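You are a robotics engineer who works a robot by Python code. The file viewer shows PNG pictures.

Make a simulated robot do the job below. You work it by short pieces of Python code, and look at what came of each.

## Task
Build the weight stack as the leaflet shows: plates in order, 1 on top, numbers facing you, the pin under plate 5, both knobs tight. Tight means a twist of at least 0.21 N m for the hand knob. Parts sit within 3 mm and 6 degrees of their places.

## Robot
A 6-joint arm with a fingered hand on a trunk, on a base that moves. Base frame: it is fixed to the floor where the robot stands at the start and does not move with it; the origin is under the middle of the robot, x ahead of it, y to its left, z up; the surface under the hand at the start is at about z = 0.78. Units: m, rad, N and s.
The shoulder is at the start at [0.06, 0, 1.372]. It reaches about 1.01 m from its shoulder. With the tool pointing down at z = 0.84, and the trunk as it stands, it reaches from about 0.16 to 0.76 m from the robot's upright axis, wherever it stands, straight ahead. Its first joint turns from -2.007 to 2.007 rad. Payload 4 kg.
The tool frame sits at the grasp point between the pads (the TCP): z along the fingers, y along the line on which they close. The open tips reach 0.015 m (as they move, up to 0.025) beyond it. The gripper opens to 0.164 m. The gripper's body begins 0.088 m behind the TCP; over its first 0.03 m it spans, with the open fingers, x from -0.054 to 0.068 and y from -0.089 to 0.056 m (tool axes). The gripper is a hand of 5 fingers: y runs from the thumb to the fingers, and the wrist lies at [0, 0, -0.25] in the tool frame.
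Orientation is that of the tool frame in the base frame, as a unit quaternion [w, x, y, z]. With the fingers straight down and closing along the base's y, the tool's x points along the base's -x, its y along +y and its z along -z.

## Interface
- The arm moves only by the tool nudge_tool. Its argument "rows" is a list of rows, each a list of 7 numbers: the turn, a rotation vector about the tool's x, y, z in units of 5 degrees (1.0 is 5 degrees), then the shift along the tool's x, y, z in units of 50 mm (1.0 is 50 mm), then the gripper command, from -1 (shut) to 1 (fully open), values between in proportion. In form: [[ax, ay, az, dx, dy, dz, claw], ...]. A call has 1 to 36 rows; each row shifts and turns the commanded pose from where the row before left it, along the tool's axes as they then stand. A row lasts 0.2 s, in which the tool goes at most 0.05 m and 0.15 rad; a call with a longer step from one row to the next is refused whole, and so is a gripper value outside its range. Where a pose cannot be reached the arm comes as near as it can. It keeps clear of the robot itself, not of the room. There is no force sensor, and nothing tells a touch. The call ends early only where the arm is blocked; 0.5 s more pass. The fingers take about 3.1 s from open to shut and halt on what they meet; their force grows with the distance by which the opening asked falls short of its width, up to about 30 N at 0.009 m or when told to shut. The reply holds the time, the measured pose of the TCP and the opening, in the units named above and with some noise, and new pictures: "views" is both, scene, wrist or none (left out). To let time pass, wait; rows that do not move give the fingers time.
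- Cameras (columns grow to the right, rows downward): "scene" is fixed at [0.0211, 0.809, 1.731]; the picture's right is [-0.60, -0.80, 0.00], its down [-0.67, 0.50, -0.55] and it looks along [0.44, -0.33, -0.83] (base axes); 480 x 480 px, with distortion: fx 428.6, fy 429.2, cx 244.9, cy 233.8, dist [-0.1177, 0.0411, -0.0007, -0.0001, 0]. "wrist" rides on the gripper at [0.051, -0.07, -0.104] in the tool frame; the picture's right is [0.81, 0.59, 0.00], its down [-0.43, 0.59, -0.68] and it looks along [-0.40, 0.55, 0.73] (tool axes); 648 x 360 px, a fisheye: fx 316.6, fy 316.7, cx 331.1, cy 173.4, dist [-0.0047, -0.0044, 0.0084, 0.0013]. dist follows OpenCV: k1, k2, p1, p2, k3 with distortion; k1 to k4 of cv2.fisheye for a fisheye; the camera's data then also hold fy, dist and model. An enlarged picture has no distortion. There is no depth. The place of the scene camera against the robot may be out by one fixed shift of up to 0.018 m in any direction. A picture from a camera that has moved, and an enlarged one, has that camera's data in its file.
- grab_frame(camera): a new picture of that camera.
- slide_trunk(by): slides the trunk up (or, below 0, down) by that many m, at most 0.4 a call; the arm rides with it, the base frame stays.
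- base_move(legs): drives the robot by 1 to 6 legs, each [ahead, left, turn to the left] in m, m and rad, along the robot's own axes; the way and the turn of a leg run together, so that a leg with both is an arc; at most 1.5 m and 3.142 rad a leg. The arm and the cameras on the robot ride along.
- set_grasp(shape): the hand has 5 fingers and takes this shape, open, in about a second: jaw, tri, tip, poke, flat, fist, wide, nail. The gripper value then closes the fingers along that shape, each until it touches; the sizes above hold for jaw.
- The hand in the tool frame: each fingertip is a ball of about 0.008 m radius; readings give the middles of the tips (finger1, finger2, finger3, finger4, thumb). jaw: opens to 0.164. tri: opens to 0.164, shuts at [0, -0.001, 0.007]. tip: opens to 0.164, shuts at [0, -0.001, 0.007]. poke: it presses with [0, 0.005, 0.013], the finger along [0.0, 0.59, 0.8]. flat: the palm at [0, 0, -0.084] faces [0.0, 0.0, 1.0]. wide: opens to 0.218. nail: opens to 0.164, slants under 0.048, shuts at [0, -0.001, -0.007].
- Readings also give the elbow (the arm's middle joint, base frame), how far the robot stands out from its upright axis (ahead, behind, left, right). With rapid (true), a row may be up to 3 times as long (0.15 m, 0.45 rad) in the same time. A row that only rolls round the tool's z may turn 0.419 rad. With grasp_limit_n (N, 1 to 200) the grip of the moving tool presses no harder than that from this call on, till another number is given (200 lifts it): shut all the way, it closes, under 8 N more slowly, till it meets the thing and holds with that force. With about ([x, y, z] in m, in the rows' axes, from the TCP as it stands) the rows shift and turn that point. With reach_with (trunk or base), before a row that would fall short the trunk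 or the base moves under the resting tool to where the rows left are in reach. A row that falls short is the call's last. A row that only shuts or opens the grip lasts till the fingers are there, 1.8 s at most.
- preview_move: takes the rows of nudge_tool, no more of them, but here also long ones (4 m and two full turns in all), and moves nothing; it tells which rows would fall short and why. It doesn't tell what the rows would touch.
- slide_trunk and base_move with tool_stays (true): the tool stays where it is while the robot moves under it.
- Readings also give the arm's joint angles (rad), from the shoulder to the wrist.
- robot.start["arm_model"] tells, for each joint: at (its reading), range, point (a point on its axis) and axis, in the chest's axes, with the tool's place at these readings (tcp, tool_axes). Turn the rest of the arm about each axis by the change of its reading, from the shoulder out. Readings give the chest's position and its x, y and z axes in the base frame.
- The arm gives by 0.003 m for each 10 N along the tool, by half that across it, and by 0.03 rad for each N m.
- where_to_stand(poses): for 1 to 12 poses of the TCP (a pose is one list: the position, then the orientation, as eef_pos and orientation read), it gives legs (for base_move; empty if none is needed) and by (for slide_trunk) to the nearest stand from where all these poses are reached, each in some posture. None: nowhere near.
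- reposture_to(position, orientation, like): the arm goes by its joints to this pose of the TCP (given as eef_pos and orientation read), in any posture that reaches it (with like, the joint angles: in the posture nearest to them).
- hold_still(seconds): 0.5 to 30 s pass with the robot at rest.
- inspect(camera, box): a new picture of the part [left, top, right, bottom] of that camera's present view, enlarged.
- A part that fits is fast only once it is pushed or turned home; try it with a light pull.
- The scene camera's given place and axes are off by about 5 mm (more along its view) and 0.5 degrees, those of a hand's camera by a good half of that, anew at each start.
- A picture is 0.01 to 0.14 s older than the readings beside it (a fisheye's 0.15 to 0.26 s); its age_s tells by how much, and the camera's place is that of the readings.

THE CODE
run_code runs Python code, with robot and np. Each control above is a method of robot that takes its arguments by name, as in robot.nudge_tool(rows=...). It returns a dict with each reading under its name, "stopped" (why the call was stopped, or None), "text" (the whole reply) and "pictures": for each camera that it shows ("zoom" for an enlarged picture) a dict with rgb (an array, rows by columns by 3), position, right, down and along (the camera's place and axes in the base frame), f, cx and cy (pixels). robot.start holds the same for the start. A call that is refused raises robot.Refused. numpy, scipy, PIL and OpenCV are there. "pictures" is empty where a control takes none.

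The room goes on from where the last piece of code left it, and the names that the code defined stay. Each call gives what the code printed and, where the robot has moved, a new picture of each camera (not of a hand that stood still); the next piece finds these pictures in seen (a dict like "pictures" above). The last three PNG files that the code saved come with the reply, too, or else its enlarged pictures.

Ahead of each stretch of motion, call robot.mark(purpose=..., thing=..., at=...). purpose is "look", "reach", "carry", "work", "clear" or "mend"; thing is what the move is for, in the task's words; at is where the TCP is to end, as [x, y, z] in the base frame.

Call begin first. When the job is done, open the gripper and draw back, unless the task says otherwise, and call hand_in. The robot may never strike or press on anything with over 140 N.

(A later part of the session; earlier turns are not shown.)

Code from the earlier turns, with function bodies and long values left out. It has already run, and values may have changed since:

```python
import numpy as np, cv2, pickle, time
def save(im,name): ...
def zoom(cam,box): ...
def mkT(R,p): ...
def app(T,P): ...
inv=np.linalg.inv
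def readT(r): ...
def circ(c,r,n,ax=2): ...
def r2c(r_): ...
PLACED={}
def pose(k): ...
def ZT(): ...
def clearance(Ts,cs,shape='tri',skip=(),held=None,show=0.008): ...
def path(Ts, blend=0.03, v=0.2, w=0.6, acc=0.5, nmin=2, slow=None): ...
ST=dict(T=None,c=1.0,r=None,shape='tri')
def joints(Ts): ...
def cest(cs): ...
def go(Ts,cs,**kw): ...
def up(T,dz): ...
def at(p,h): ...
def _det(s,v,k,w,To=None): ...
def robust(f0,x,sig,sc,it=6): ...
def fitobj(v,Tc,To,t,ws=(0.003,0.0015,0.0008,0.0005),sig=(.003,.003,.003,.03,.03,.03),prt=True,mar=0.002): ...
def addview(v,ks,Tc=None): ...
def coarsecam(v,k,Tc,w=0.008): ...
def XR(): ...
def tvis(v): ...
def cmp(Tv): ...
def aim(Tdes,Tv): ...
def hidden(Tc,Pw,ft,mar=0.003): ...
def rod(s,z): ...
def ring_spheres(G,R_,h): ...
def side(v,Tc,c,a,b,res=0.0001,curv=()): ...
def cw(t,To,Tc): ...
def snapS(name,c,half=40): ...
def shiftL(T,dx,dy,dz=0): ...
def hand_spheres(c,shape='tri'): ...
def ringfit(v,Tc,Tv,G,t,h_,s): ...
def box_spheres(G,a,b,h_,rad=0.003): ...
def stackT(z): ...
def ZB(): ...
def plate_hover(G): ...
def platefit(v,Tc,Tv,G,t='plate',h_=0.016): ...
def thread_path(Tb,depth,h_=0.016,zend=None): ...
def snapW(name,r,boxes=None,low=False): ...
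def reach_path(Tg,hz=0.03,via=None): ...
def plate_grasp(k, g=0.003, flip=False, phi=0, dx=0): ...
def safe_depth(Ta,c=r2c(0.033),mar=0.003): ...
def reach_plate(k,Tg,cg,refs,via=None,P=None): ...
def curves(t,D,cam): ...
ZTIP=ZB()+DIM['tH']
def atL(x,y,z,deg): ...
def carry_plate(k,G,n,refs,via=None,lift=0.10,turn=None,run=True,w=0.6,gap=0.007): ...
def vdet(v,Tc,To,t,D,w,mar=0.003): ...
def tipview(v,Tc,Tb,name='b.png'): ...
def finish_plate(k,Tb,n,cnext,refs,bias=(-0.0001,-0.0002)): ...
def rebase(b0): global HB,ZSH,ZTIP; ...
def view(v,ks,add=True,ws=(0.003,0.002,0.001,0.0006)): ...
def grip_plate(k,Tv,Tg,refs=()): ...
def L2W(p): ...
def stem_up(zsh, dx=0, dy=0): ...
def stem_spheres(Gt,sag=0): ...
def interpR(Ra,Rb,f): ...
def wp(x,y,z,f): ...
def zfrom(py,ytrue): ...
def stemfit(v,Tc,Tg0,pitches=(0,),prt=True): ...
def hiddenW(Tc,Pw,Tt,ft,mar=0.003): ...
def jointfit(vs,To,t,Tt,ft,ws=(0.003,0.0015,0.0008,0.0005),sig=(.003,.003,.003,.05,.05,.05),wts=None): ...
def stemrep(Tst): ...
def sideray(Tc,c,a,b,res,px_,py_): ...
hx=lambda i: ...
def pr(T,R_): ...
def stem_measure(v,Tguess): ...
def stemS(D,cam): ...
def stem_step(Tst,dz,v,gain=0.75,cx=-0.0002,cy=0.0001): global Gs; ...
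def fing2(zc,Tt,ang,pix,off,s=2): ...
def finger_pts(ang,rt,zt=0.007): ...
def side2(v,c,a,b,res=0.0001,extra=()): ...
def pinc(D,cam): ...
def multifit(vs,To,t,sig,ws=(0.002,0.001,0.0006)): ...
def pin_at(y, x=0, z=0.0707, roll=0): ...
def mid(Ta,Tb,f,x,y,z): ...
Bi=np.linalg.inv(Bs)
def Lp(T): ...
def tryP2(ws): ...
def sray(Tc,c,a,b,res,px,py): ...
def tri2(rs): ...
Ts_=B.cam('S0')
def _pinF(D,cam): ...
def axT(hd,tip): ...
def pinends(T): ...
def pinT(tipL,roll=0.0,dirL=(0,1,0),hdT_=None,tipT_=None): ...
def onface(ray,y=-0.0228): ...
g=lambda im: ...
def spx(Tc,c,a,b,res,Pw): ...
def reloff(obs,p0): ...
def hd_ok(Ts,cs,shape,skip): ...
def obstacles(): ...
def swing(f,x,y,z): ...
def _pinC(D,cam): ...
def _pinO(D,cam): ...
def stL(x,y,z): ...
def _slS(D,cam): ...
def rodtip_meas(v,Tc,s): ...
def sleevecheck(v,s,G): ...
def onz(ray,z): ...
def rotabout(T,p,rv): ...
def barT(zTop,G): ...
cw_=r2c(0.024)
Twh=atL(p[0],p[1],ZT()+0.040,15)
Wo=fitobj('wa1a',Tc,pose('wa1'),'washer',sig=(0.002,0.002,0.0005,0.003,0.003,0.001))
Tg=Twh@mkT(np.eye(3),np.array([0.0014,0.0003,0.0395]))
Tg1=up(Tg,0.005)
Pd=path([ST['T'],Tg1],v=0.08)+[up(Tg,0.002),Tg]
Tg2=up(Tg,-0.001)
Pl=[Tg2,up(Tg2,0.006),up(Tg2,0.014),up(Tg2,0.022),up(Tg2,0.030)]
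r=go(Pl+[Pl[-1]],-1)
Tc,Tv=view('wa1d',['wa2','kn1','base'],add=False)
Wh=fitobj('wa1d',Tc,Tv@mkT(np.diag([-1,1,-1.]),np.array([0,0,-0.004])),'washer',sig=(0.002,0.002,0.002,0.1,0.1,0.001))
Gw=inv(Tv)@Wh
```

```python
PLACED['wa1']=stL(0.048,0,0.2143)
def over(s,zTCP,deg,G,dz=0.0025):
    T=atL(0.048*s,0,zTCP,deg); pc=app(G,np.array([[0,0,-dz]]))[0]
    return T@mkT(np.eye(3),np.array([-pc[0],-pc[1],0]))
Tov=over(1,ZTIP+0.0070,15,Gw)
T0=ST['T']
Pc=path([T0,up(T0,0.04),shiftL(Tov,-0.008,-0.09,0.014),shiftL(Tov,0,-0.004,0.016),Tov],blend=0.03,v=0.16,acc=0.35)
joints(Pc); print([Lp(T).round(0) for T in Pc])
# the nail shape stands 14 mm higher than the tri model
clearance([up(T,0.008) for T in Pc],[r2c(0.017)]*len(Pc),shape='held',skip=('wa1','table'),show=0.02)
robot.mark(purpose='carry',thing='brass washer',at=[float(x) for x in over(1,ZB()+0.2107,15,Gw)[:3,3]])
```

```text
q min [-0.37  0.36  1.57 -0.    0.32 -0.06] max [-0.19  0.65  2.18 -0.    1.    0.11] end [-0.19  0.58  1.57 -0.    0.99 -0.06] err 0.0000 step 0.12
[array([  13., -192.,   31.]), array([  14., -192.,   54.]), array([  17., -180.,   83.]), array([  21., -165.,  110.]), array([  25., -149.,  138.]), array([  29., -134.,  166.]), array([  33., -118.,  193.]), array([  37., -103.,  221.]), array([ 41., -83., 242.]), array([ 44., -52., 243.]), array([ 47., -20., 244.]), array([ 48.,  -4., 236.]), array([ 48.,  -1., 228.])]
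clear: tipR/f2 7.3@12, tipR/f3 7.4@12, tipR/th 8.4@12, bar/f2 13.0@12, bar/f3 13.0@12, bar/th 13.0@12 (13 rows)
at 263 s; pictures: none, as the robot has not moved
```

```python
r=go(Pc+[Tov,Tov],-1)
print(r['fingertips'])
snapW('wa1e',r)
Tc,Tv=view('wa1e',['base','p1','bar','sl1'],add=False)
Wh=fitobj('wa1e',Tc,Tv@Gw,'washer',sig=(0.001,0.001,0.001,0.05,0.05,0.001))
print(inv(Tv)@Wh); print('hole bottom',app(Bi@Wh,np.array([[0,0,-0.005]]))*1000, 'by reading',app(Bi@readT(r)@inv(Tv)@Wh,np.array([[0,0,-0.005]]))*1000)
c=rod(1,ZTIP)[:3,3]; snapS('Swa1e',c,30)
def rodcurve(s): 
    return [app(rod(s,ZTIP),circ(np.zeros(3),0.003,16)[0]),app(rod(s,ZB()+0.2093),circ(np.zeros(3),0.0047,20)[0])]
save(np.hstack([side('wa1e',Tc,c,0.03,0.035,0.00008,curv=[cw('washer',Wh,Tc)]+rodcurve(1)),side('Swa1e',Ts_,c,0.03,0.035,0.00008,curv=[cw('washer',Wh,Ts_)]+rodcurve(1))]),'a.png')
```

```text
t 266.1 pos [0.5738, 0.4918, 1.0143] off(tool) mm [1.2 0.4 1.1] mrad [ 5. -3. -5.] w 0.0169 stopped None
[[0.0971, -0.0313, 0.0018], [0.0096, 0.0132, -0.008], [-0.0092, 0.0137, -0.0077], [-0.0946, -0.0298, 0.0032], [-0.0001, -0.015, -0.0075]]
cam fit wa1e [-0.1 -1.2 -0.6 -5.3  1.2  3.5] n 99 med 0.16
seen-cmd (tool) mm [0.2 1.5 0.5] mrad [-2.7 -3.4 -1.3] | read-cmd [1.2 0.4 1.1] [ 5. -3. -5.]
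obj fit washer [  0.    0.1  -0.2 -19.7   2.6  -0. ] +- [ 0.4  0.6  0.6 18.1 20.7  1. ] n 36 med 0.13
[[-0.999   0.0027 -0.0438 -0.    ]
 [-0.0021  0.9939  0.1104  0.001 ]
 [ 0.0438  0.1104 -0.9929 -0.0035]
 [ 0.      0.      0.      1.    ]]
hole bottom [[ 47.4053   1.0635 226.3237]] by reading [[ 46.6639  -0.2171 225.7168]]
at 266 s; pictures: scene, wrist, a.png
```

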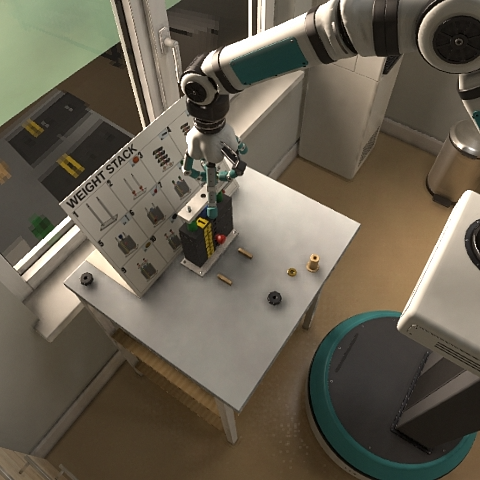

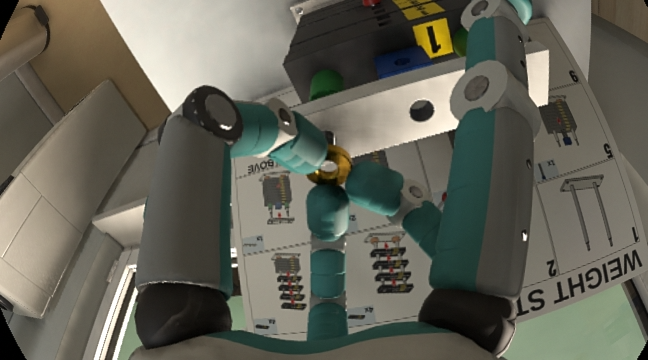

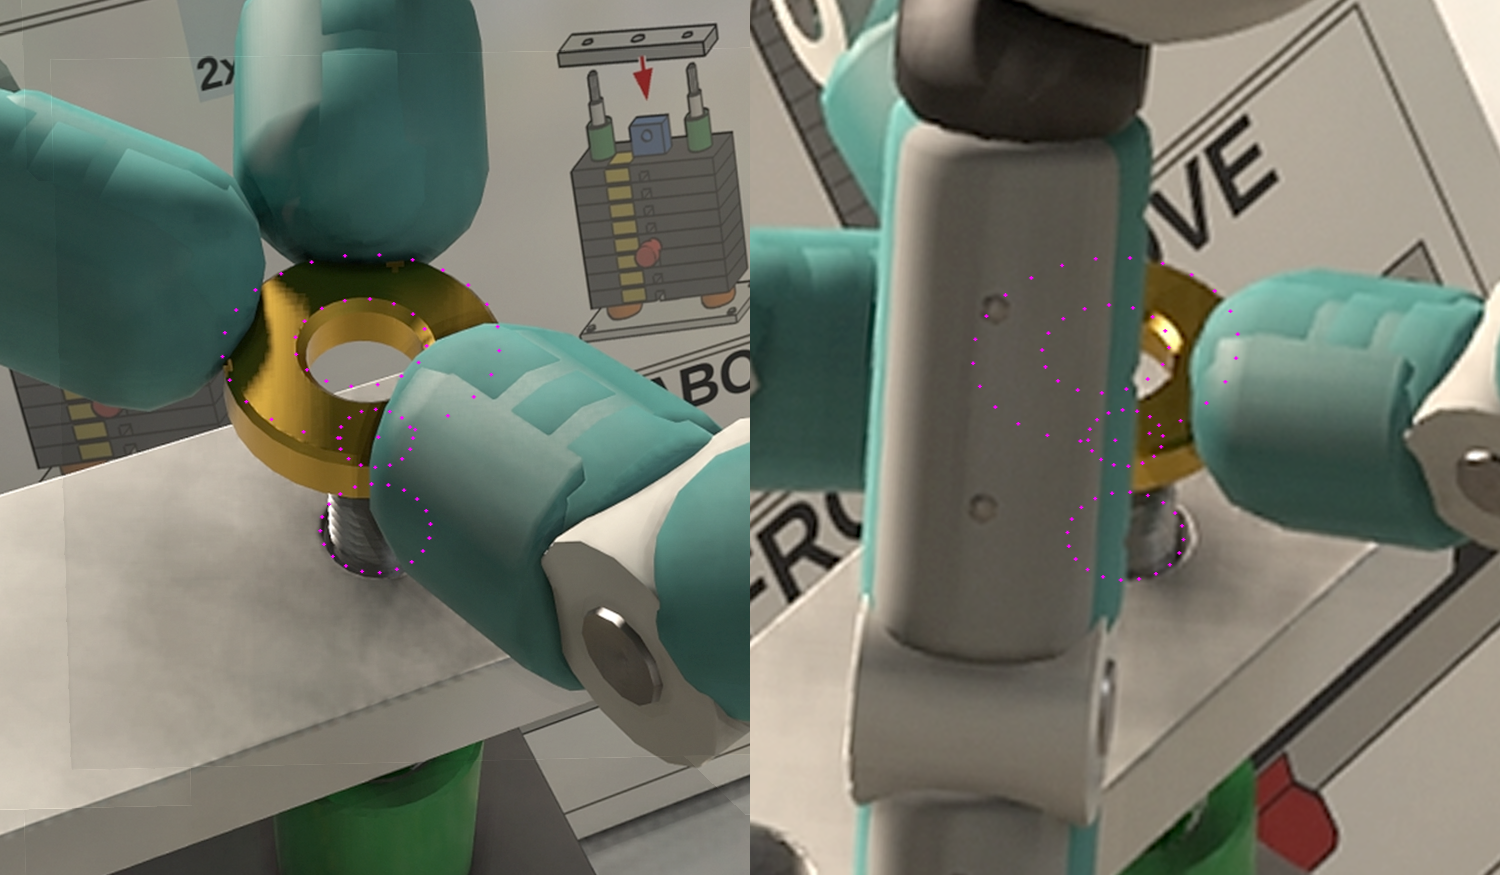

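```python
T1=shiftL(ST['T'],0.0008,-0.0004,-0.003)
Pd=[T1,up(T1,-0.003),up(T1,-0.006),up(T1,-0.009)]
r=go(Pd+[Pd[-1]]*2,-1)
print(r['fingertips'])
snapW('wa1f',r)
Tc,Tv=view('wa1f',['base','p1','bar','sl1'],add=False)
Wh=fitobj('wa1f',Tc,Tv@Gw,'washer',sig=(0.001,0.001,0.001,0.05,0.05,0.001))
print(inv(Tv)@Wh); print('hole bottom',app(Bi@Wh,np.array([[0,0,-0.005]]))*1000)
snapS('Swa1f',c,30)
save(np.hstack([side('wa1f',Tc,c,0.03,0.035,0.00008),side('Swa1f',Ts_,c,0.03,0.035,0.00008)]),'a.png')
```

```text
t 267.7 pos [0.5742, 0.489, 1.0025] off(tool) mm [-0.6 -0.2  0.9] mrad [ 4. -2. -5.] w 0.0153 stopped None
[[0.0971, -0.0313, 0.0018], [0.0096, 0.0132, -0.008], [-0.0092, 0.0137, -0.0077], [-0.0923, -0.0294, 0.0034], [0.0003, -0.0158, -0.0069]]
cam fit wa1f [-1.5  0.2  0.6 -3.2  1.2  0.5] n 122 med 0.23
seen-cmd (tool) mm [-0.6  1.2  0.9] mrad [ 3.1 -3.9 -3. ] | read-cmd [-0.6 -0.2  0.9] [ 4. -2. -5.]
obj fit washer [ -0.8   0.3  -0.6 -40.4  30.9  -0. ] +- [ 0.4  0.6  0.6 19.2 21.5  1. ] n 35 med 0.15
[[-0.9974  0.0042 -0.0719  0.0008]
 [-0.0053  0.9914  0.1308  0.0012]
 [ 0.0719  0.1309 -0.9888 -0.003 ]
 [ 0.      0.      0.      1.    ]]
hole bottom [[ 48.1096   0.4981 213.4524]]
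at 268 s; pictures: scene, wrist, a.png
```

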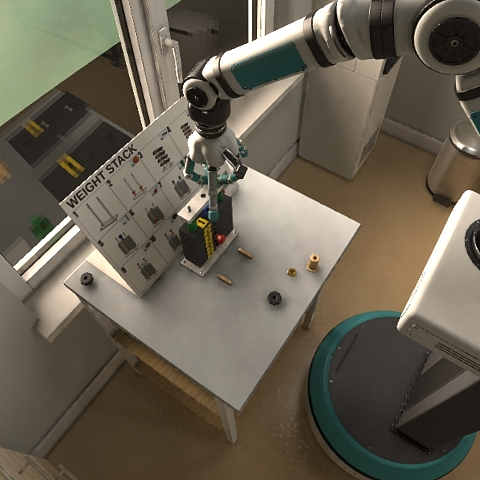

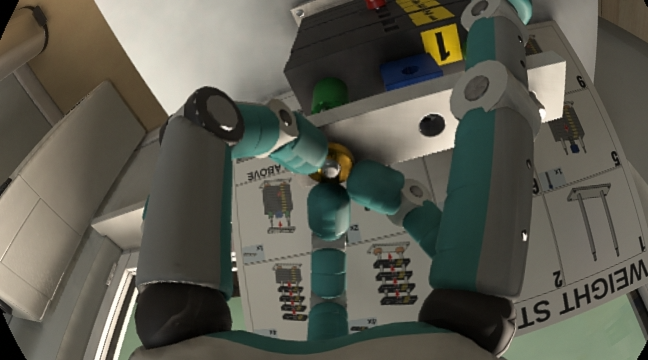

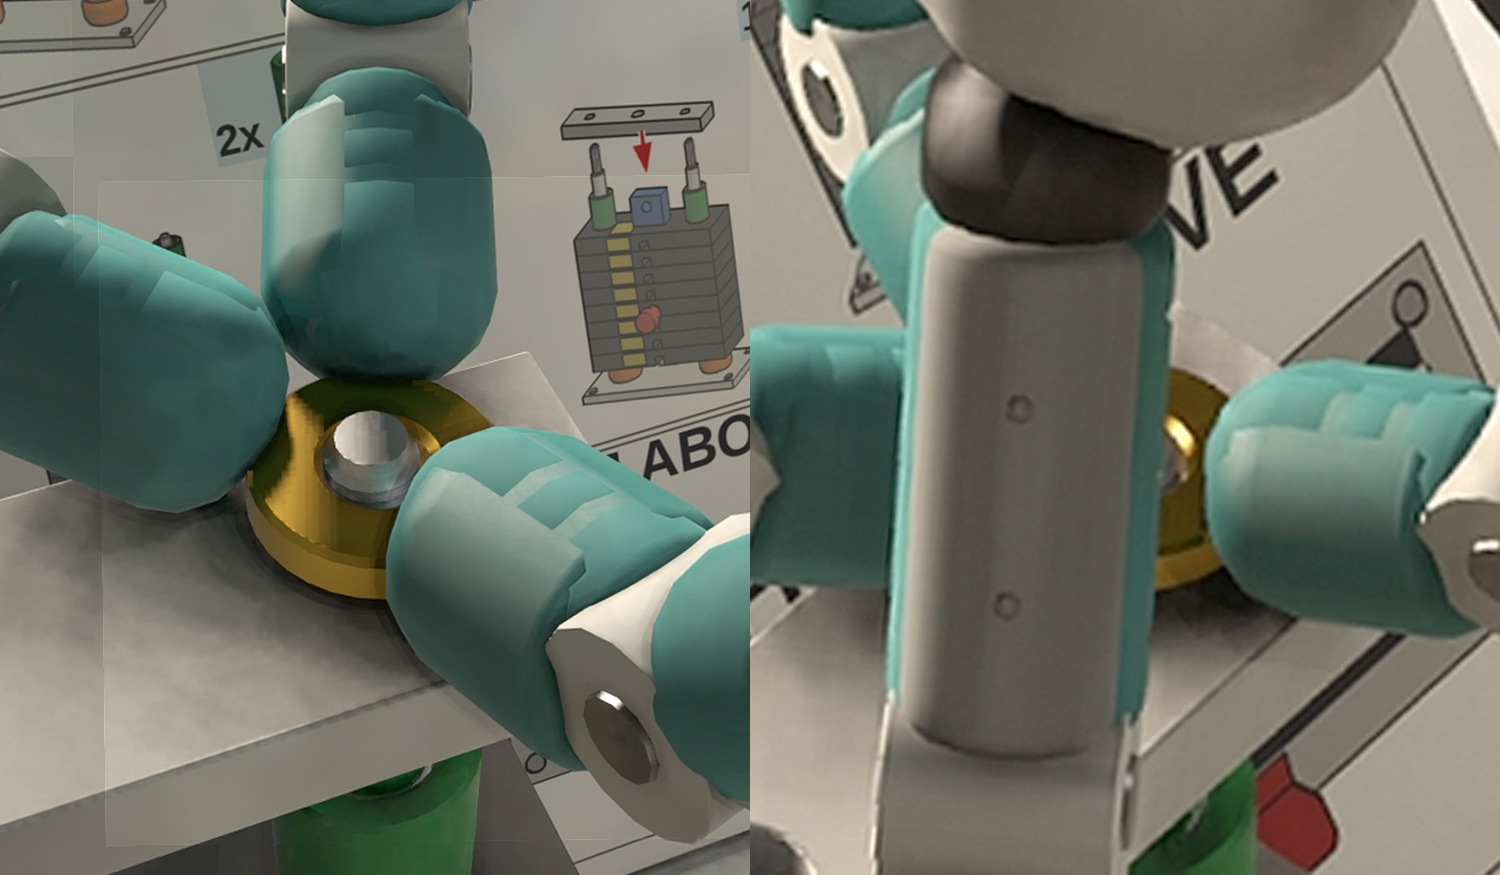

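```python
p=Lp(pose('wa2'))/1000
for deg in (-50,-45,-40,5,8,10,12,15,18):
    T=atL(p[0],p[1],ZT()+0.001,deg); print(deg,end=' '); clearance([T],[r2c(0.025)],shape='tri',skip=('wa2','table'),show=0.014); print('     ',end=''); clearance([up(T,0.006)],[r2c(0.018)],shape='held',skip=('wa2','table'),show=0.014)
```

```text
-50 clear: holderfoot/f3 12.9@0 (1 rows)
     clear: all over 14 mm (1 rows)
-45 clear: all over 14 mm (1 rows)
     clear: holder/f4 12.3@0 (1 rows)
-40 clear: holder/f4 12.6@0 (1 rows)
     clear: holder/f4 8.6@0, kn1/f1 9.6@0 (1 rows)
5 clear: all over 14 mm (1 rows)
     clear: kn1/f1 5.3@0 (1 rows)
8 clear: holderfoot/th 12.7@0 (1 rows)
     clear: kn1/f1 9.9@0 (1 rows)
10 clear: holderfoot/th 11.5@0 (1 rows)
     clear: kn1/f1 12.9@0 (1 rows)
12 clear: holderfoot/th 10.3@0, holder/th 13.3@0 (1 rows)
     clear: holder/th 13.3@0, holderfoot/th 13.9@0 (1 rows)
15 clear: holderfoot/th 8.5@0, holder/th 11.0@0 (1 rows)
     clear: holder/th 11.0@0, holderfoot/th 12.7@0 (1 rows)
18 clear: holderfoot/th 6.8@0, holder/th 8.6@0 (1 rows)
     clear: holder/th 8.6@0, holderfoot/th 11.5@0 (1 rows)
at 268 s; pictures: none, as the robot has not moved
```

```python
Tdn=up(ST['T'],-0.0032)
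r=go([Tdn,Tdn],[-1,cw_])
robot.mark(purpose='clear',thing='brass washer',at=[float(x) for x in up(Tdn,0.03)[:3,3]])
Twh=atL(p[0],p[1],ZT()+0.030,10)
Tu=up(Tdn,0.036)
Ps=path([Tdn,Tu,atL(0.050,-0.075,Tu[2,3]-0.002,14),up(Twh,0.08),Twh],blend=0.025,v=0.22)
joints(Ps); print([Lp(T).round(0) for T in Ps])
clearance([up(T,0.008) for T in Ps],[cw_]*len(Ps),shape='tri',skip=(),show=0.015)
robot.mark(purpose='reach',thing='brass washer',at=[float(x) for x in atL(p[0],p[1],ZT()+0.001,10)[:3,3]])
r=go(Ps+[Twh,Twh],cw_)
snapW('wa2a',r)
Tc,Tv=view('wa2a',['wa2','kn1','base'],add=False)
Wo=fitobj('wa2a',Tc,pose('wa2'),'washer',sig=(0.002,0.002,0.0005,0.003,0.003,0.001)); o=(inv(Tv)@Wo)[:3,3]; print(o*1000)
c=rod(1,ZTIP)[:3,3]; snapS('Swa1g',c,30)
save(side('Swa1g',Ts_,c,0.03,0.035,0.00008,curv=[cw('washer',PLACED['wa1'],Ts_)]),'a.png')
```

```text
t 269.3 pos [0.5758, 0.4905, 1.0003] off(tool) mm [-0.3  2.  -0.1] mrad [ 4. -2. -5.] w 0.032 stopped None
q min [-0.28  0.35  1.58 -0.01  0.25 -0.06] max [-0.2   0.64  2.29 -0.    1.01  0.12] end [-0.28  0.64  2.25 -0.01  0.25  0.12] err 0.0000 step 0.16
[array([ 49.,  -1., 225.]), array([ 49.,  -8., 248.]), array([ 50., -51., 248.]), array([ 51., -88., 233.]), array([  52., -118.,  202.]), array([  54., -147.,  170.]), array([  55., -177.,  138.]), array([  57., -206.,  107.]), array([  57., -210.,   65.]), array([  57., -210.,   34.]), array([  57., -210.,   23.])]
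clear: wa1/f2 8.9@0, bar/f2 9.4@0, wa1/f3 9.6@0, bar/f3 10.2@0, wa1/th 11.0@0, tipR/f2 11.3@0, bar/th 11.3@0, tipR/f3 12.1@0, tipR/th 14.0@0 (11 rows)
t 272.0 pos [0.3785, 0.4141, 0.8091] off(tool) mm [-0.2 -0.5  0.6] mrad [-2. -3. -2.] w 0.0321 stopped None
cam fit wa2a [ 1.   0.  -0.3 -0.1  0.7  0.7] n 60 med 0.15
seen-cmd (tool) mm [-1.2  0.6 -0.1] mrad [-2.1 -3.5 -2.1] | read-cmd [-0.2 -0.5  0.6] [-2. -3. -2.]
obj fit washer [ 0.2  0.2 -0.1 -0.2  0.1  0. ] +- [0.2 0.3 0.5 3.  3.  1. ] n 33 med 0.16
[ 1.1162 -0.505  25.0227]
at 272 s; pictures: scene, wrist, a.png
```

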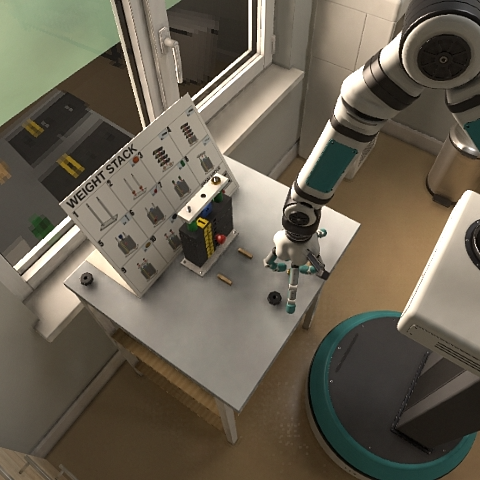

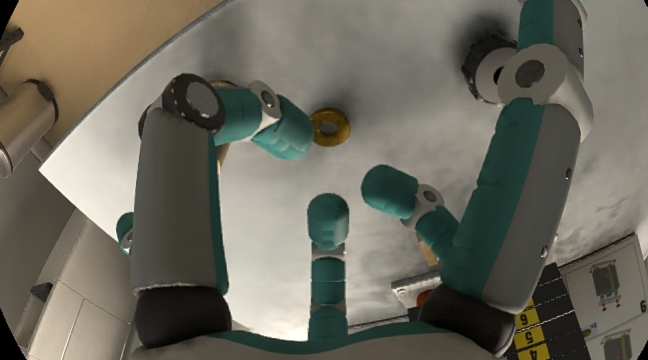

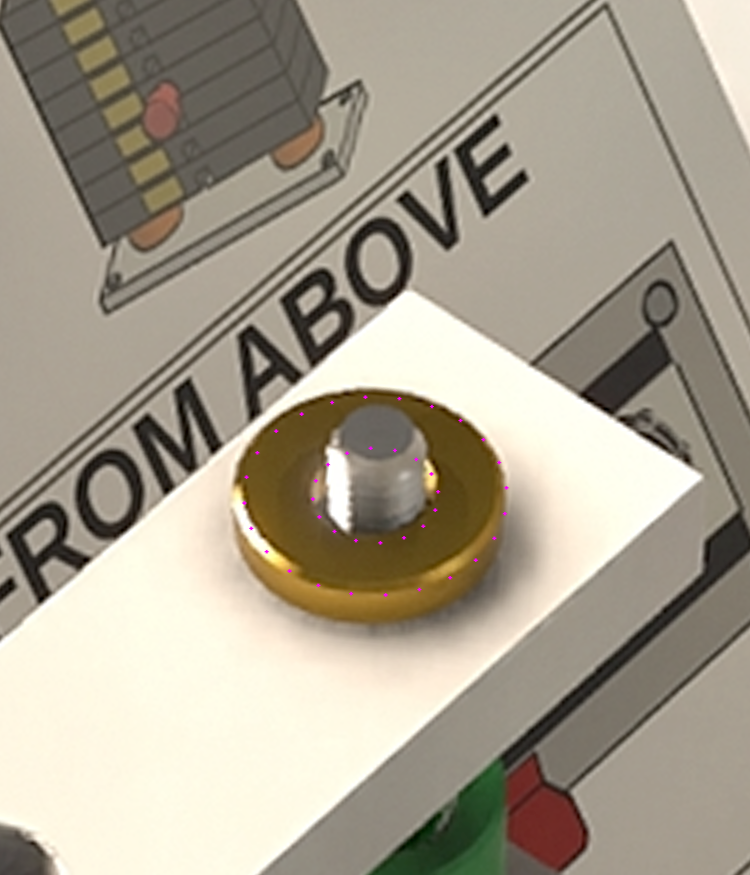

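```python
Tg=Twh@mkT(np.eye(3),np.array([o[0]*0.8,0.0003,0.0302]))
Pd=path([ST['T'],up(Tg,0.005)],v=0.08)+[up(Tg,0.002),Tg]
r=go(Pd+[Tg],[cw_]*len(Pd)+[-1],grasp_limit_n=5)
print(r['fingertips'], (r['eef_pos'][2]-ZT())*1000)
robot.mark(purpose='carry',thing='brass washer',at=[float(x) for x in atL(-0.048,0,ZB()+0.211,0)[:3,3]])
Pl=[Tg,up(Tg,0.006),up(Tg,0.014),up(Tg,0.022),up(Tg,0.030)]
r=go(Pl+[Pl[-1]],-1)
print(r['fingertips'])
snapW('wa2d',r)
Tc,Tv=view('wa2d',['kn1','base'],add=False)
Wh=fitobj('wa2d',Tc,Tv@Gw,'washer',sig=(0.002,0.002,0.002,0.1,0.1,0.001))
Gw2=inv(Tv)@Wh; print(Gw2)
save(side('wa2d',Tc,Tv[:3,3],0.04,0.04,0.0001,curv=[cw('washer',Wh,Tc)]),'a.png')
```

```text
t 273.9 pos [0.3802, 0.4144, 0.7799] off(tool) mm [-1.6  0.8 -0.4] mrad [-2. -3. -2.] w 0.0199 stopped None
[[0.1125, -0.0357, -0.0108], [0.0104, 0.0133, -0.0079], [-0.0095, 0.014, -0.0075], [-0.1129, -0.0374, -0.0103], [0.0007, -0.0176, -0.008]] 0.15898181822893154
t 275.5 pos [0.3784, 0.4165, 0.809] off(tool) mm [1.1 0.3 0.5] mrad [-2. -3. -2.] w 0.0185 stopped None
[[0.0935, -0.0302, 0.0021], [0.0103, 0.0129, -0.0089], [-0.0088, 0.0132, -0.0078], [-0.0967, -0.0306, 0.0022], [0.0008, -0.0158, -0.0087]]
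cam fit wa2d [0. 0. 0. 0. 0. 0.] n 0 med nan
seen-cmd (tool) mm [-1.   1.2  0.5] mrad [-2.1 -4.4 -3. ] | read-cmd [1.1 0.3 0.5] [-2. -3. -2.]
obj fit washer [ -0.3  -0.5  -0.4  25.2 -47.9   0. ] +- [ 0.6  0.9  1.  24.1 25.8  1. ] n 34 med 0.20
[[-1.      0.0014  0.0066  0.0003]
 [ 0.0019  0.9978  0.0657  0.0004]
 [-0.0065  0.0657 -0.9978 -0.0033]
 [ 0.      0.      0.      1.    ]]
at 276 s; pictures: scene, wrist, a.png
```

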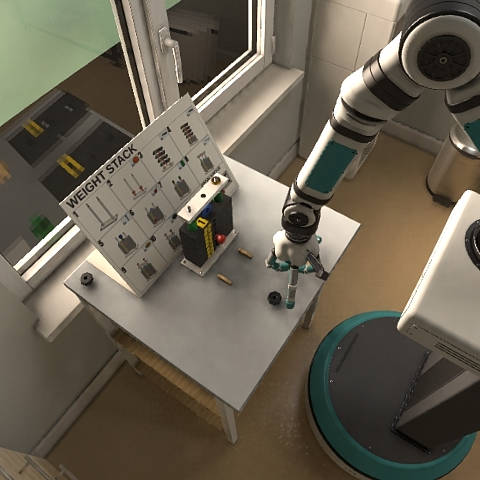

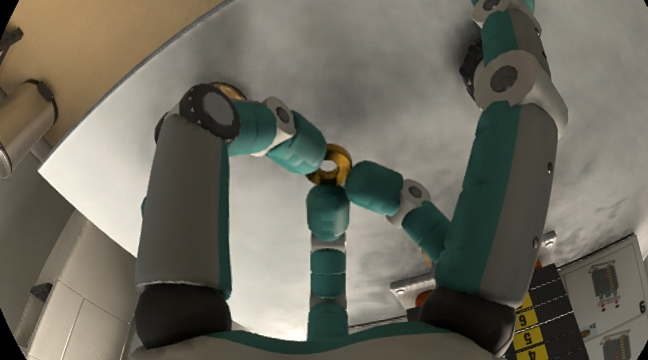

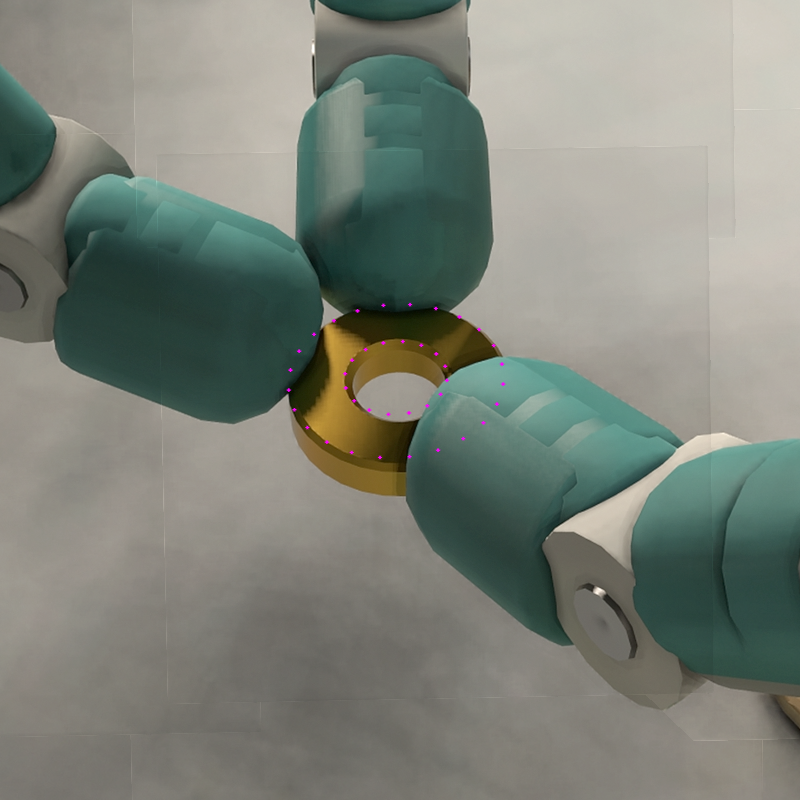

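```python
PLACED['wa2']=stL(-0.048,0,0.2143)
Tov=shiftL(over(-1,ZTIP+0.0070,0,Gw2),0.0005,-0.0005,0)
T0=ST['T']
Pc=path([T0,up(T0,0.045),shiftL(Tov,0.02,-0.09,0.014),shiftL(Tov,0,-0.004,0.016),Tov],blend=0.03,v=0.17,acc=0.35)
joints(Pc)
clearance([up(T,0.008) for T in Pc],[r2c(0.017)]*len(Pc),shape='held',skip=('wa2','table'),show=0.02)
clearance([up(Tov,-0.017+0.008)],[r2c(0.024)],shape='held',skip=('wa2','table','bar'),show=0.02)
r=go(Pc+[Tov,Tov],-1)
print(r['fingertips'])
snapW('wa2e',r)
Tc,Tv=view('wa2e',['base','p1','bar','sl2'],add=False)
Wh=fitobj('wa2e',Tc,Tv@Gw2,'washer',sig=(0.001,0.001,0.001,0.05,0.05,0.001))
print(inv(Tv)@Wh); print('hole bottom',app(Bi@Wh,np.array([[0,0,-0.005]]))*1000, 'by reading',app(Bi@readT(r)@inv(Tv)@Wh,np.array([[0,0,-0.005]]))*1000)
c=rod(-1,ZTIP)[:3,3]; snapS('Swa2e',c,30)
save(np.hstack([side('wa2e',Tc,c,0.03,0.035,0.00008,curv=[cw('washer',Wh,Tc)]+rodcurve(-1)),side('Swa2e',Ts_,c,0.03,0.035,0.00008,curv=[cw('washer',Wh,Ts_)]+rodcurve(-1))]),'a.png')
```

```text
q min [-0.37  0.39  1.46 -0.    0.26  0.11] max [-0.28  0.65  2.28 -0.    1.04  0.37] end [-0.35  0.65  1.46 -0.    1.03  0.35] err 0.0000 step 0.13
clear: tipL/f2 7.0@13, tipL/f3 7.7@13, tipL/th 8.4@13, bar/f2 13.0@13, bar/f3 13.0@13, bar/th 13.1@13, bar/f4 17.0@13, wa1/f4 17.0@13, holder/th 18.8@0, tipR/f4 19.8@13 (14 rows)
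clear: wa1/f4 10.7@0, tipL/f2 11.0@0, tipL/f3 11.9@0, tipL/th 12.8@0, rodL/f2 15.3@0, rodL/f3 16.0@0, tipR/f4 16.7@0, rodL/th 16.7@0 (1 rows)
t 278.9 pos [0.5423, 0.5809, 1.0146] off(tool) mm [ 0.3 -0.7  0.8] mrad [-2. -3. -1.] w 0.018 stopped None
[[0.0935, -0.0302, 0.0021], [0.009, 0.0133, -0.008], [-0.0088, 0.0132, -0.0078], [-0.0967, -0.0306, 0.0022], [-0.0001, -0.0164, -0.0079]]
cam fit wa2e [-0.3 -0.2 -0.4 -1.7  1.2  0. ] n 77 med 0.11
seen-cmd (tool) mm [ 0.4 -0.5  1.7] mrad [-3.3 -5.  -0.1] | read-cmd [ 0.3 -0.7  0.8] [-2. -3. -1.]
obj fit washer [ 0.1 -0.2 -0.3  6.1 25.   0. ] +- [ 0.4  0.5  0.7 20.8 21.1  1. ] n 36 med 0.23
[[-0.9998  0.0014 -0.0184  0.0001]
 [ 0.0003  0.9982  0.0596  0.0002]
 [ 0.0185  0.0596 -0.998  -0.0031]
 [ 0.      0.      0.      1.    ]]
hole bottom [[-47.8138  -1.3477 224.6356]] by reading [[-47.7338  -1.5969 225.5956]]
at 279 s; pictures: scene, wrist, a.png
```

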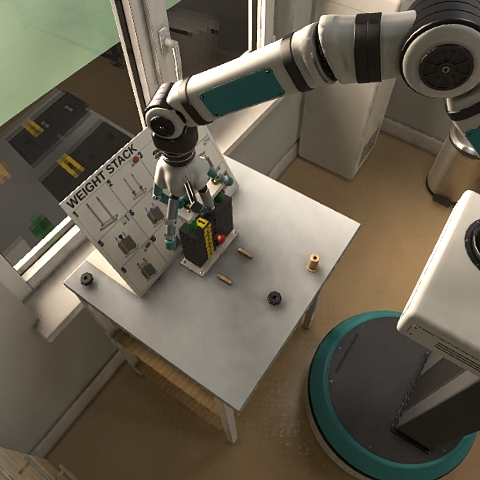

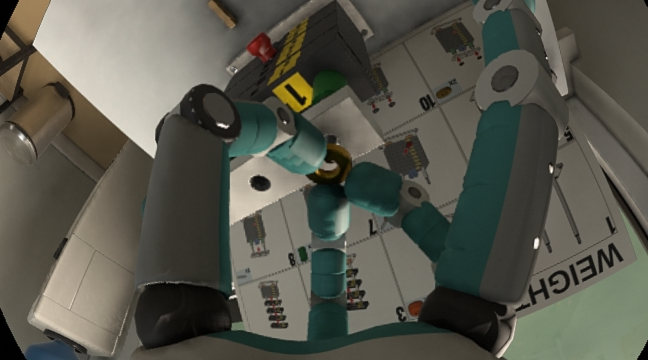

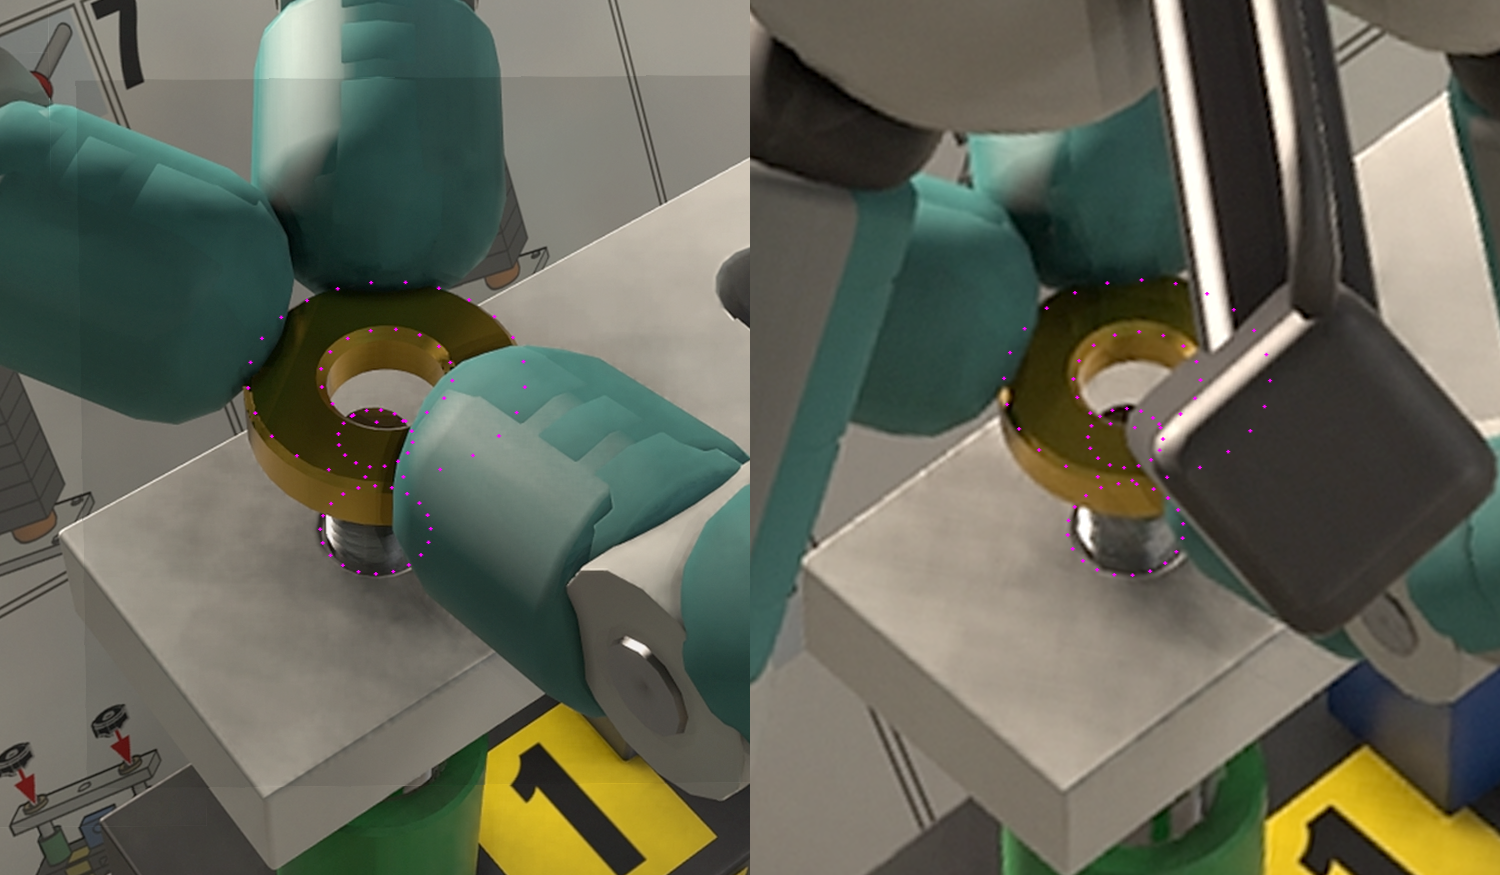

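```python
T1=shiftL(ST['T'],-0.0002,0.0011,-0.002)
Pd=[T1,up(T1,-0.003),up(T1,-0.006),up(T1,-0.0095),up(T1,-0.0125)]
r=go(Pd+[Pd[-1]]*2,-1)
print(r['fingertips'])
snapW('wa2f',r)
Tc,Tv=view('wa2f',['base','p1','bar','sl2'],add=False)
Wh=fitobj('wa2f',Tc,Tv@Gw2,'washer',sig=(0.001,0.001,0.001,0.05,0.05,0.001))
print(inv(Tv)@Wh); print('hole bottom',app(Bi@Wh,np.array([[0,0,-0.005]]))*1000)
snapS('Swa2f',c,30)
save(np.hstack([side('wa2f',Tc,c,0.03,0.035,0.00008),side('Swa2f',Ts_,c,0.03,0.035,0.00008)]),'a.png')
```

```text
t 280.4 pos [0.5448, 0.5819, 1.0002] off(tool) mm [0.2 0.8 0.7] mrad [-2. -3. -1.] w 0.0178 stopped None
[[0.0935, -0.0302, 0.0021], [0.009, 0.0133, -0.008], [-0.0085, 0.012, -0.0083], [-0.0967, -0.0306, 0.0022], [-0.0001, -0.0164, -0.0079]]
cam fit wa2f [-1.2  0.1  0.4 -6.7  3.7  2.7] n 58 med 0.10
seen-cmd (tool) mm [0.  1.1 1.6] mrad [-9.  -4.1 -1.9] | read-cmd [0.2 0.8 0.7] [-2. -3. -1.]
obj fit washer [ -0.   -0.   -0.5 -24.7  21.3  -0. ] +- [ 0.4  0.6  0.7 19.9 21.4  1. ] n 32 med 0.16
[[-0.9999  0.0015 -0.0146  0.0003]
 [ 0.0002  0.9959  0.0904  0.0004]
 [ 0.0147  0.0904 -0.9958 -0.0028]
 [ 0.      0.      0.      1.    ]]
hole bottom [[-47.7912   1.3858 209.9827]]
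at 280 s; pictures: scene, wrist, a.png
```

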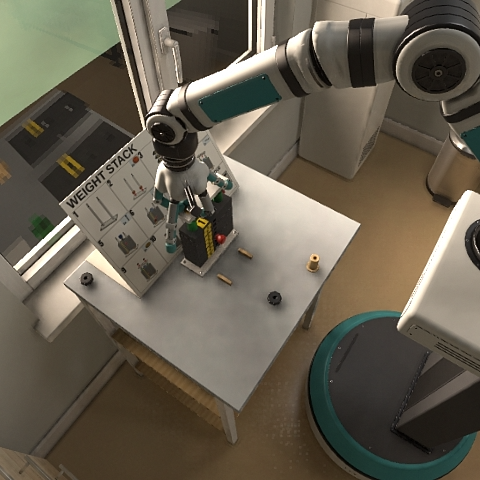

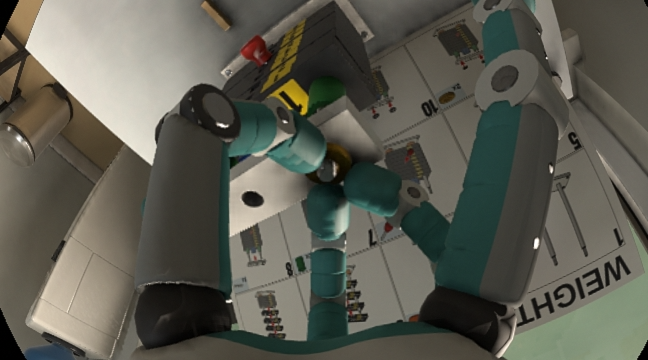

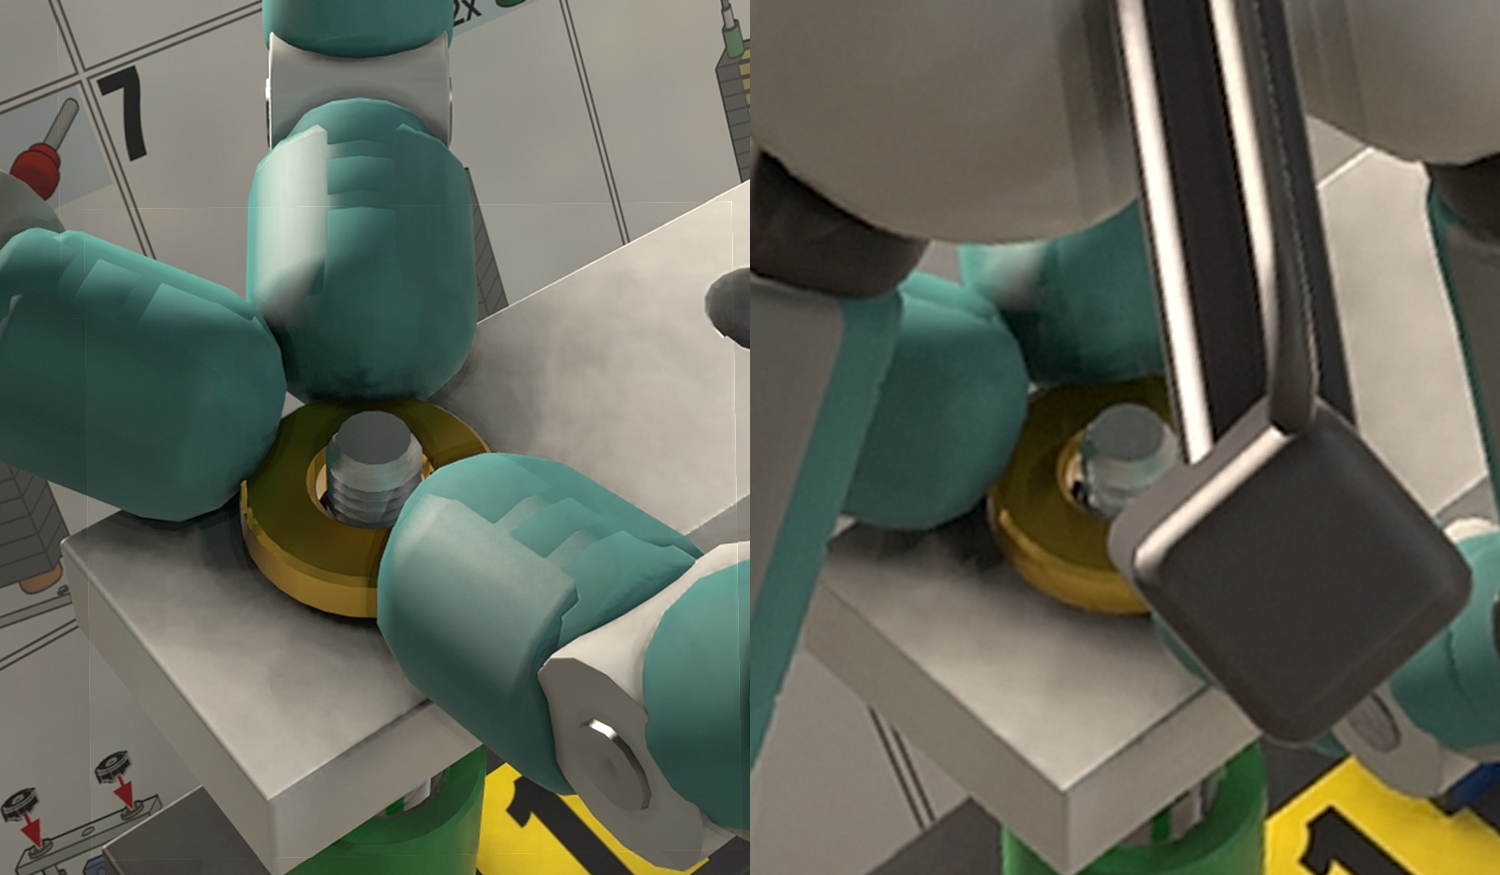

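```python
k1=pose('kn1'); k2=pose('kn2')
ims=[]
Tc_b=view('wa1b',['wa1','wa2','kn1','base'],add=False)[0]
ims.append(g(side('wa1b',Tc_b,k1[:3,3]-np.array([0,0,0.006]),0.028,0.028,0.00008)))
snapS('Sk1',k1[:3,3],20); ims.append(g(side('Sk1',Ts_,k1[:3,3]-np.array([0,0,0.006]),0.028,0.028,0.00008)))
save(np.hstack(ims),'a.png')
z=zoom('wrist',(360,110,460,200)); save(np.rot90(z['rgb'],2),'b.png')
snapS('Sk2',k2[:3,3],20); save(g(side('Sk2',Ts_,k2[:3,3]-np.array([0,0,0.006]),0.028,0.028,0.00008)),'c.png')
```

```text
cam fit wa1b [-0.5  0.7 -0.2 -0.1 -0.1 -0. ] n 50 med 0.06
seen-cmd (tool) mm [ -61.4 -191.7  219. ] mrad [   5.1   -4.  -266.1] | read-cmd [0.2 0.8 0.7] [-2. -3. -1.]
at 280 s; pictures: a.png, b.png, c.png
```

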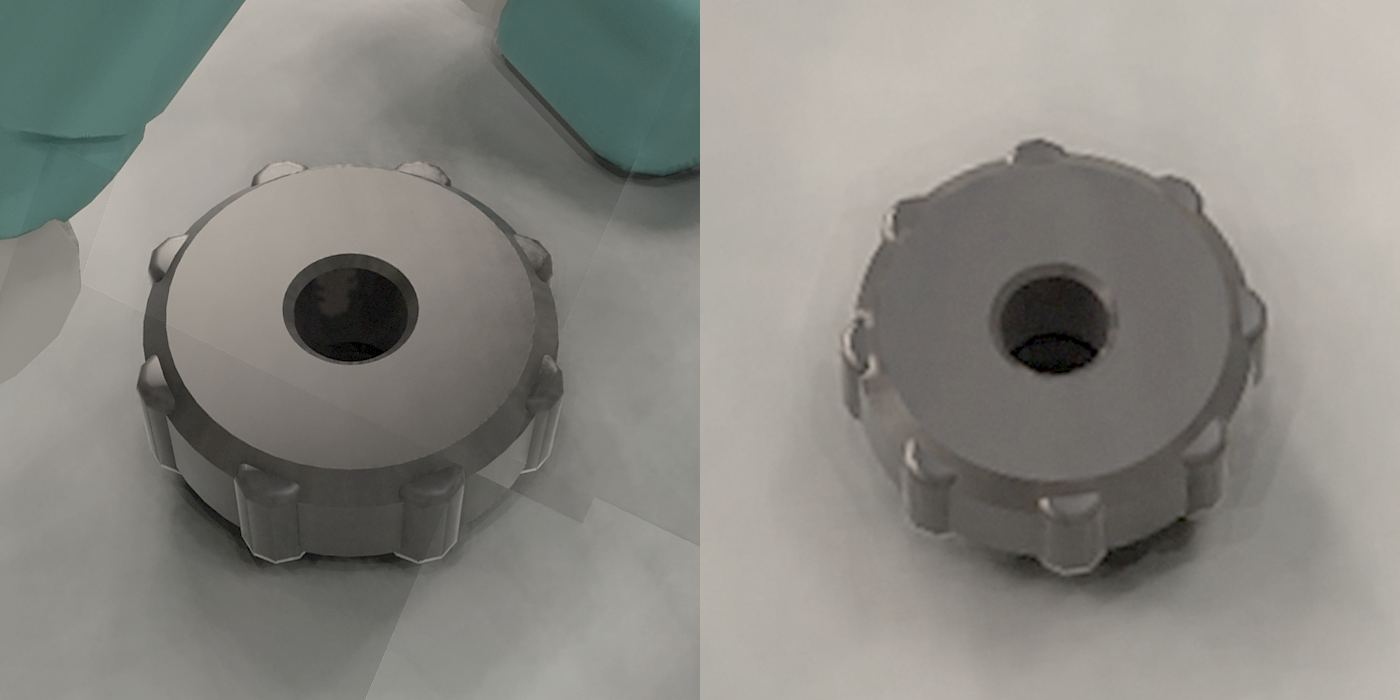

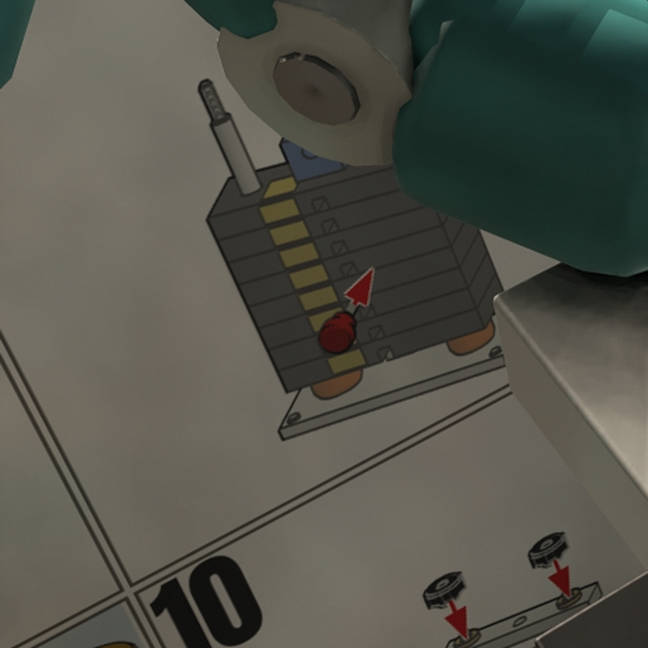

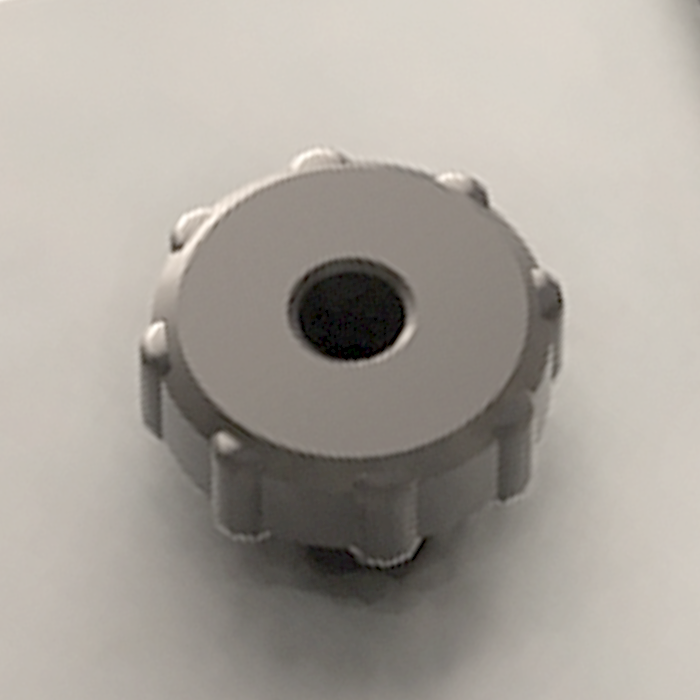

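```python
T0=ST['T']
robot.mark(purpose='clear',thing='brass washer',at=[float(x) for x in up(T0,0.04)[:3,3]])
Tu=shiftL(T0,0,-0.004,0.042)
Pu=path([T0,up(T0,0.02),Tu],v=0.16,blend=0.01)
r=go([T0]+Pu,cw_)
r=robot.set_grasp(shape='jaw'); ST['r']=r; ST['c']=1.0; ST['shape']='jaw'
print(r['fingertips'],r['eef_pos'])
p=Lp(pose('kn1'))/1000
ck=r2c(0.0305)
Tkg=atL(p[0],p[1],ZT()+0.018,90); Tkh=up(Tkg,0.028)
Ps=path([Tu,atL(-0.043,-0.10,Tu[2,3]-0.002,25),atL(p[0],p[1],ZT()+0.13,80),Tkh],blend=0.03,v=0.2,w=0.7)
cs=[ck]*len(Ps); ce=cest(cs); print(np.round(ce,2))
joints(Ps); print([Lp(T).round(0) for T in Ps])
clearance(Ps,ce,shape='jaw',skip=(),show=0.02)
clearance([Tkg],[ck],shape='jaw',skip=(),show=0.02)
c=stL(0,0,0.2)[:3,3]; snapS('Sw2',c,50)
save(side('Sw2',Ts_,c,0.09,0.07,0.00016,curv=[cw('washer',PLACED['wa2'],Ts_)]),'a.png')
```

```text
t 282.6 pos [0.539, 0.5794, 1.0414] off(tool) mm [-0.3 -1.5  1.5] mrad [-2. -3. -1.] w 0.0312 stopped None
[[0.0857, -0.0286, 0.0077], [0.0521, 0.0711, 0.0074], [-0.0517, 0.0721, 0.0085], [-0.0823, -0.0264, 0.0104], [-0.0002, -0.0888, 0.007]] [0.5392, 0.5793, 1.041]
[ 0.88  0.75  0.62  0.5   0.38  0.25  0.12  0.   -0.12 -0.25 -0.38 -0.45 -0.45 -0.45]
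q min [-0.49  0.36  1.5  -0.    0.33 -1.08] max [-0.36  0.63  2.21 -0.    1.06  0.32] end [-0.49  0.63  2.18 -0.    0.33 -1.08] err 0.0000 step 0.13
[array([-47., -13., 256.]), array([-46., -37., 255.]), array([-44., -68., 254.]), array([-43., -97., 253.]), array([ -41., -115.,  236.]), array([ -40., -132.,  217.]), array([ -38., -148.,  198.]), array([ -36., -164.,  179.]), array([ -34., -181.,  160.]), array([ -32., -197.,  141.]), array([ -31., -212.,  120.]), array([ -31., -213.,   82.]), array([ -31., -213.,   50.]), array([ -31., -213.,   39.])]
clear: kn1/f1 18.3@13, kn1/f2 18.3@13, kn1/f3 18.3@13, kn1/th 18.3@13, kn1/f4 18.3@13 (14 rows)
clear: table/f1 4.0@0, table/f2 4.0@0, table/f3 4.0@0, table/f4 4.0@0, table/th 4.0@0, kn1/f2 5.0@0, kn1/f1 5.0@0, kn1/f3 5.0@0, kn1/th 5.0@0, kn1/f4 5.0@0 (1 rows)
at 284 s; pictures: scene, wrist, a.png
```

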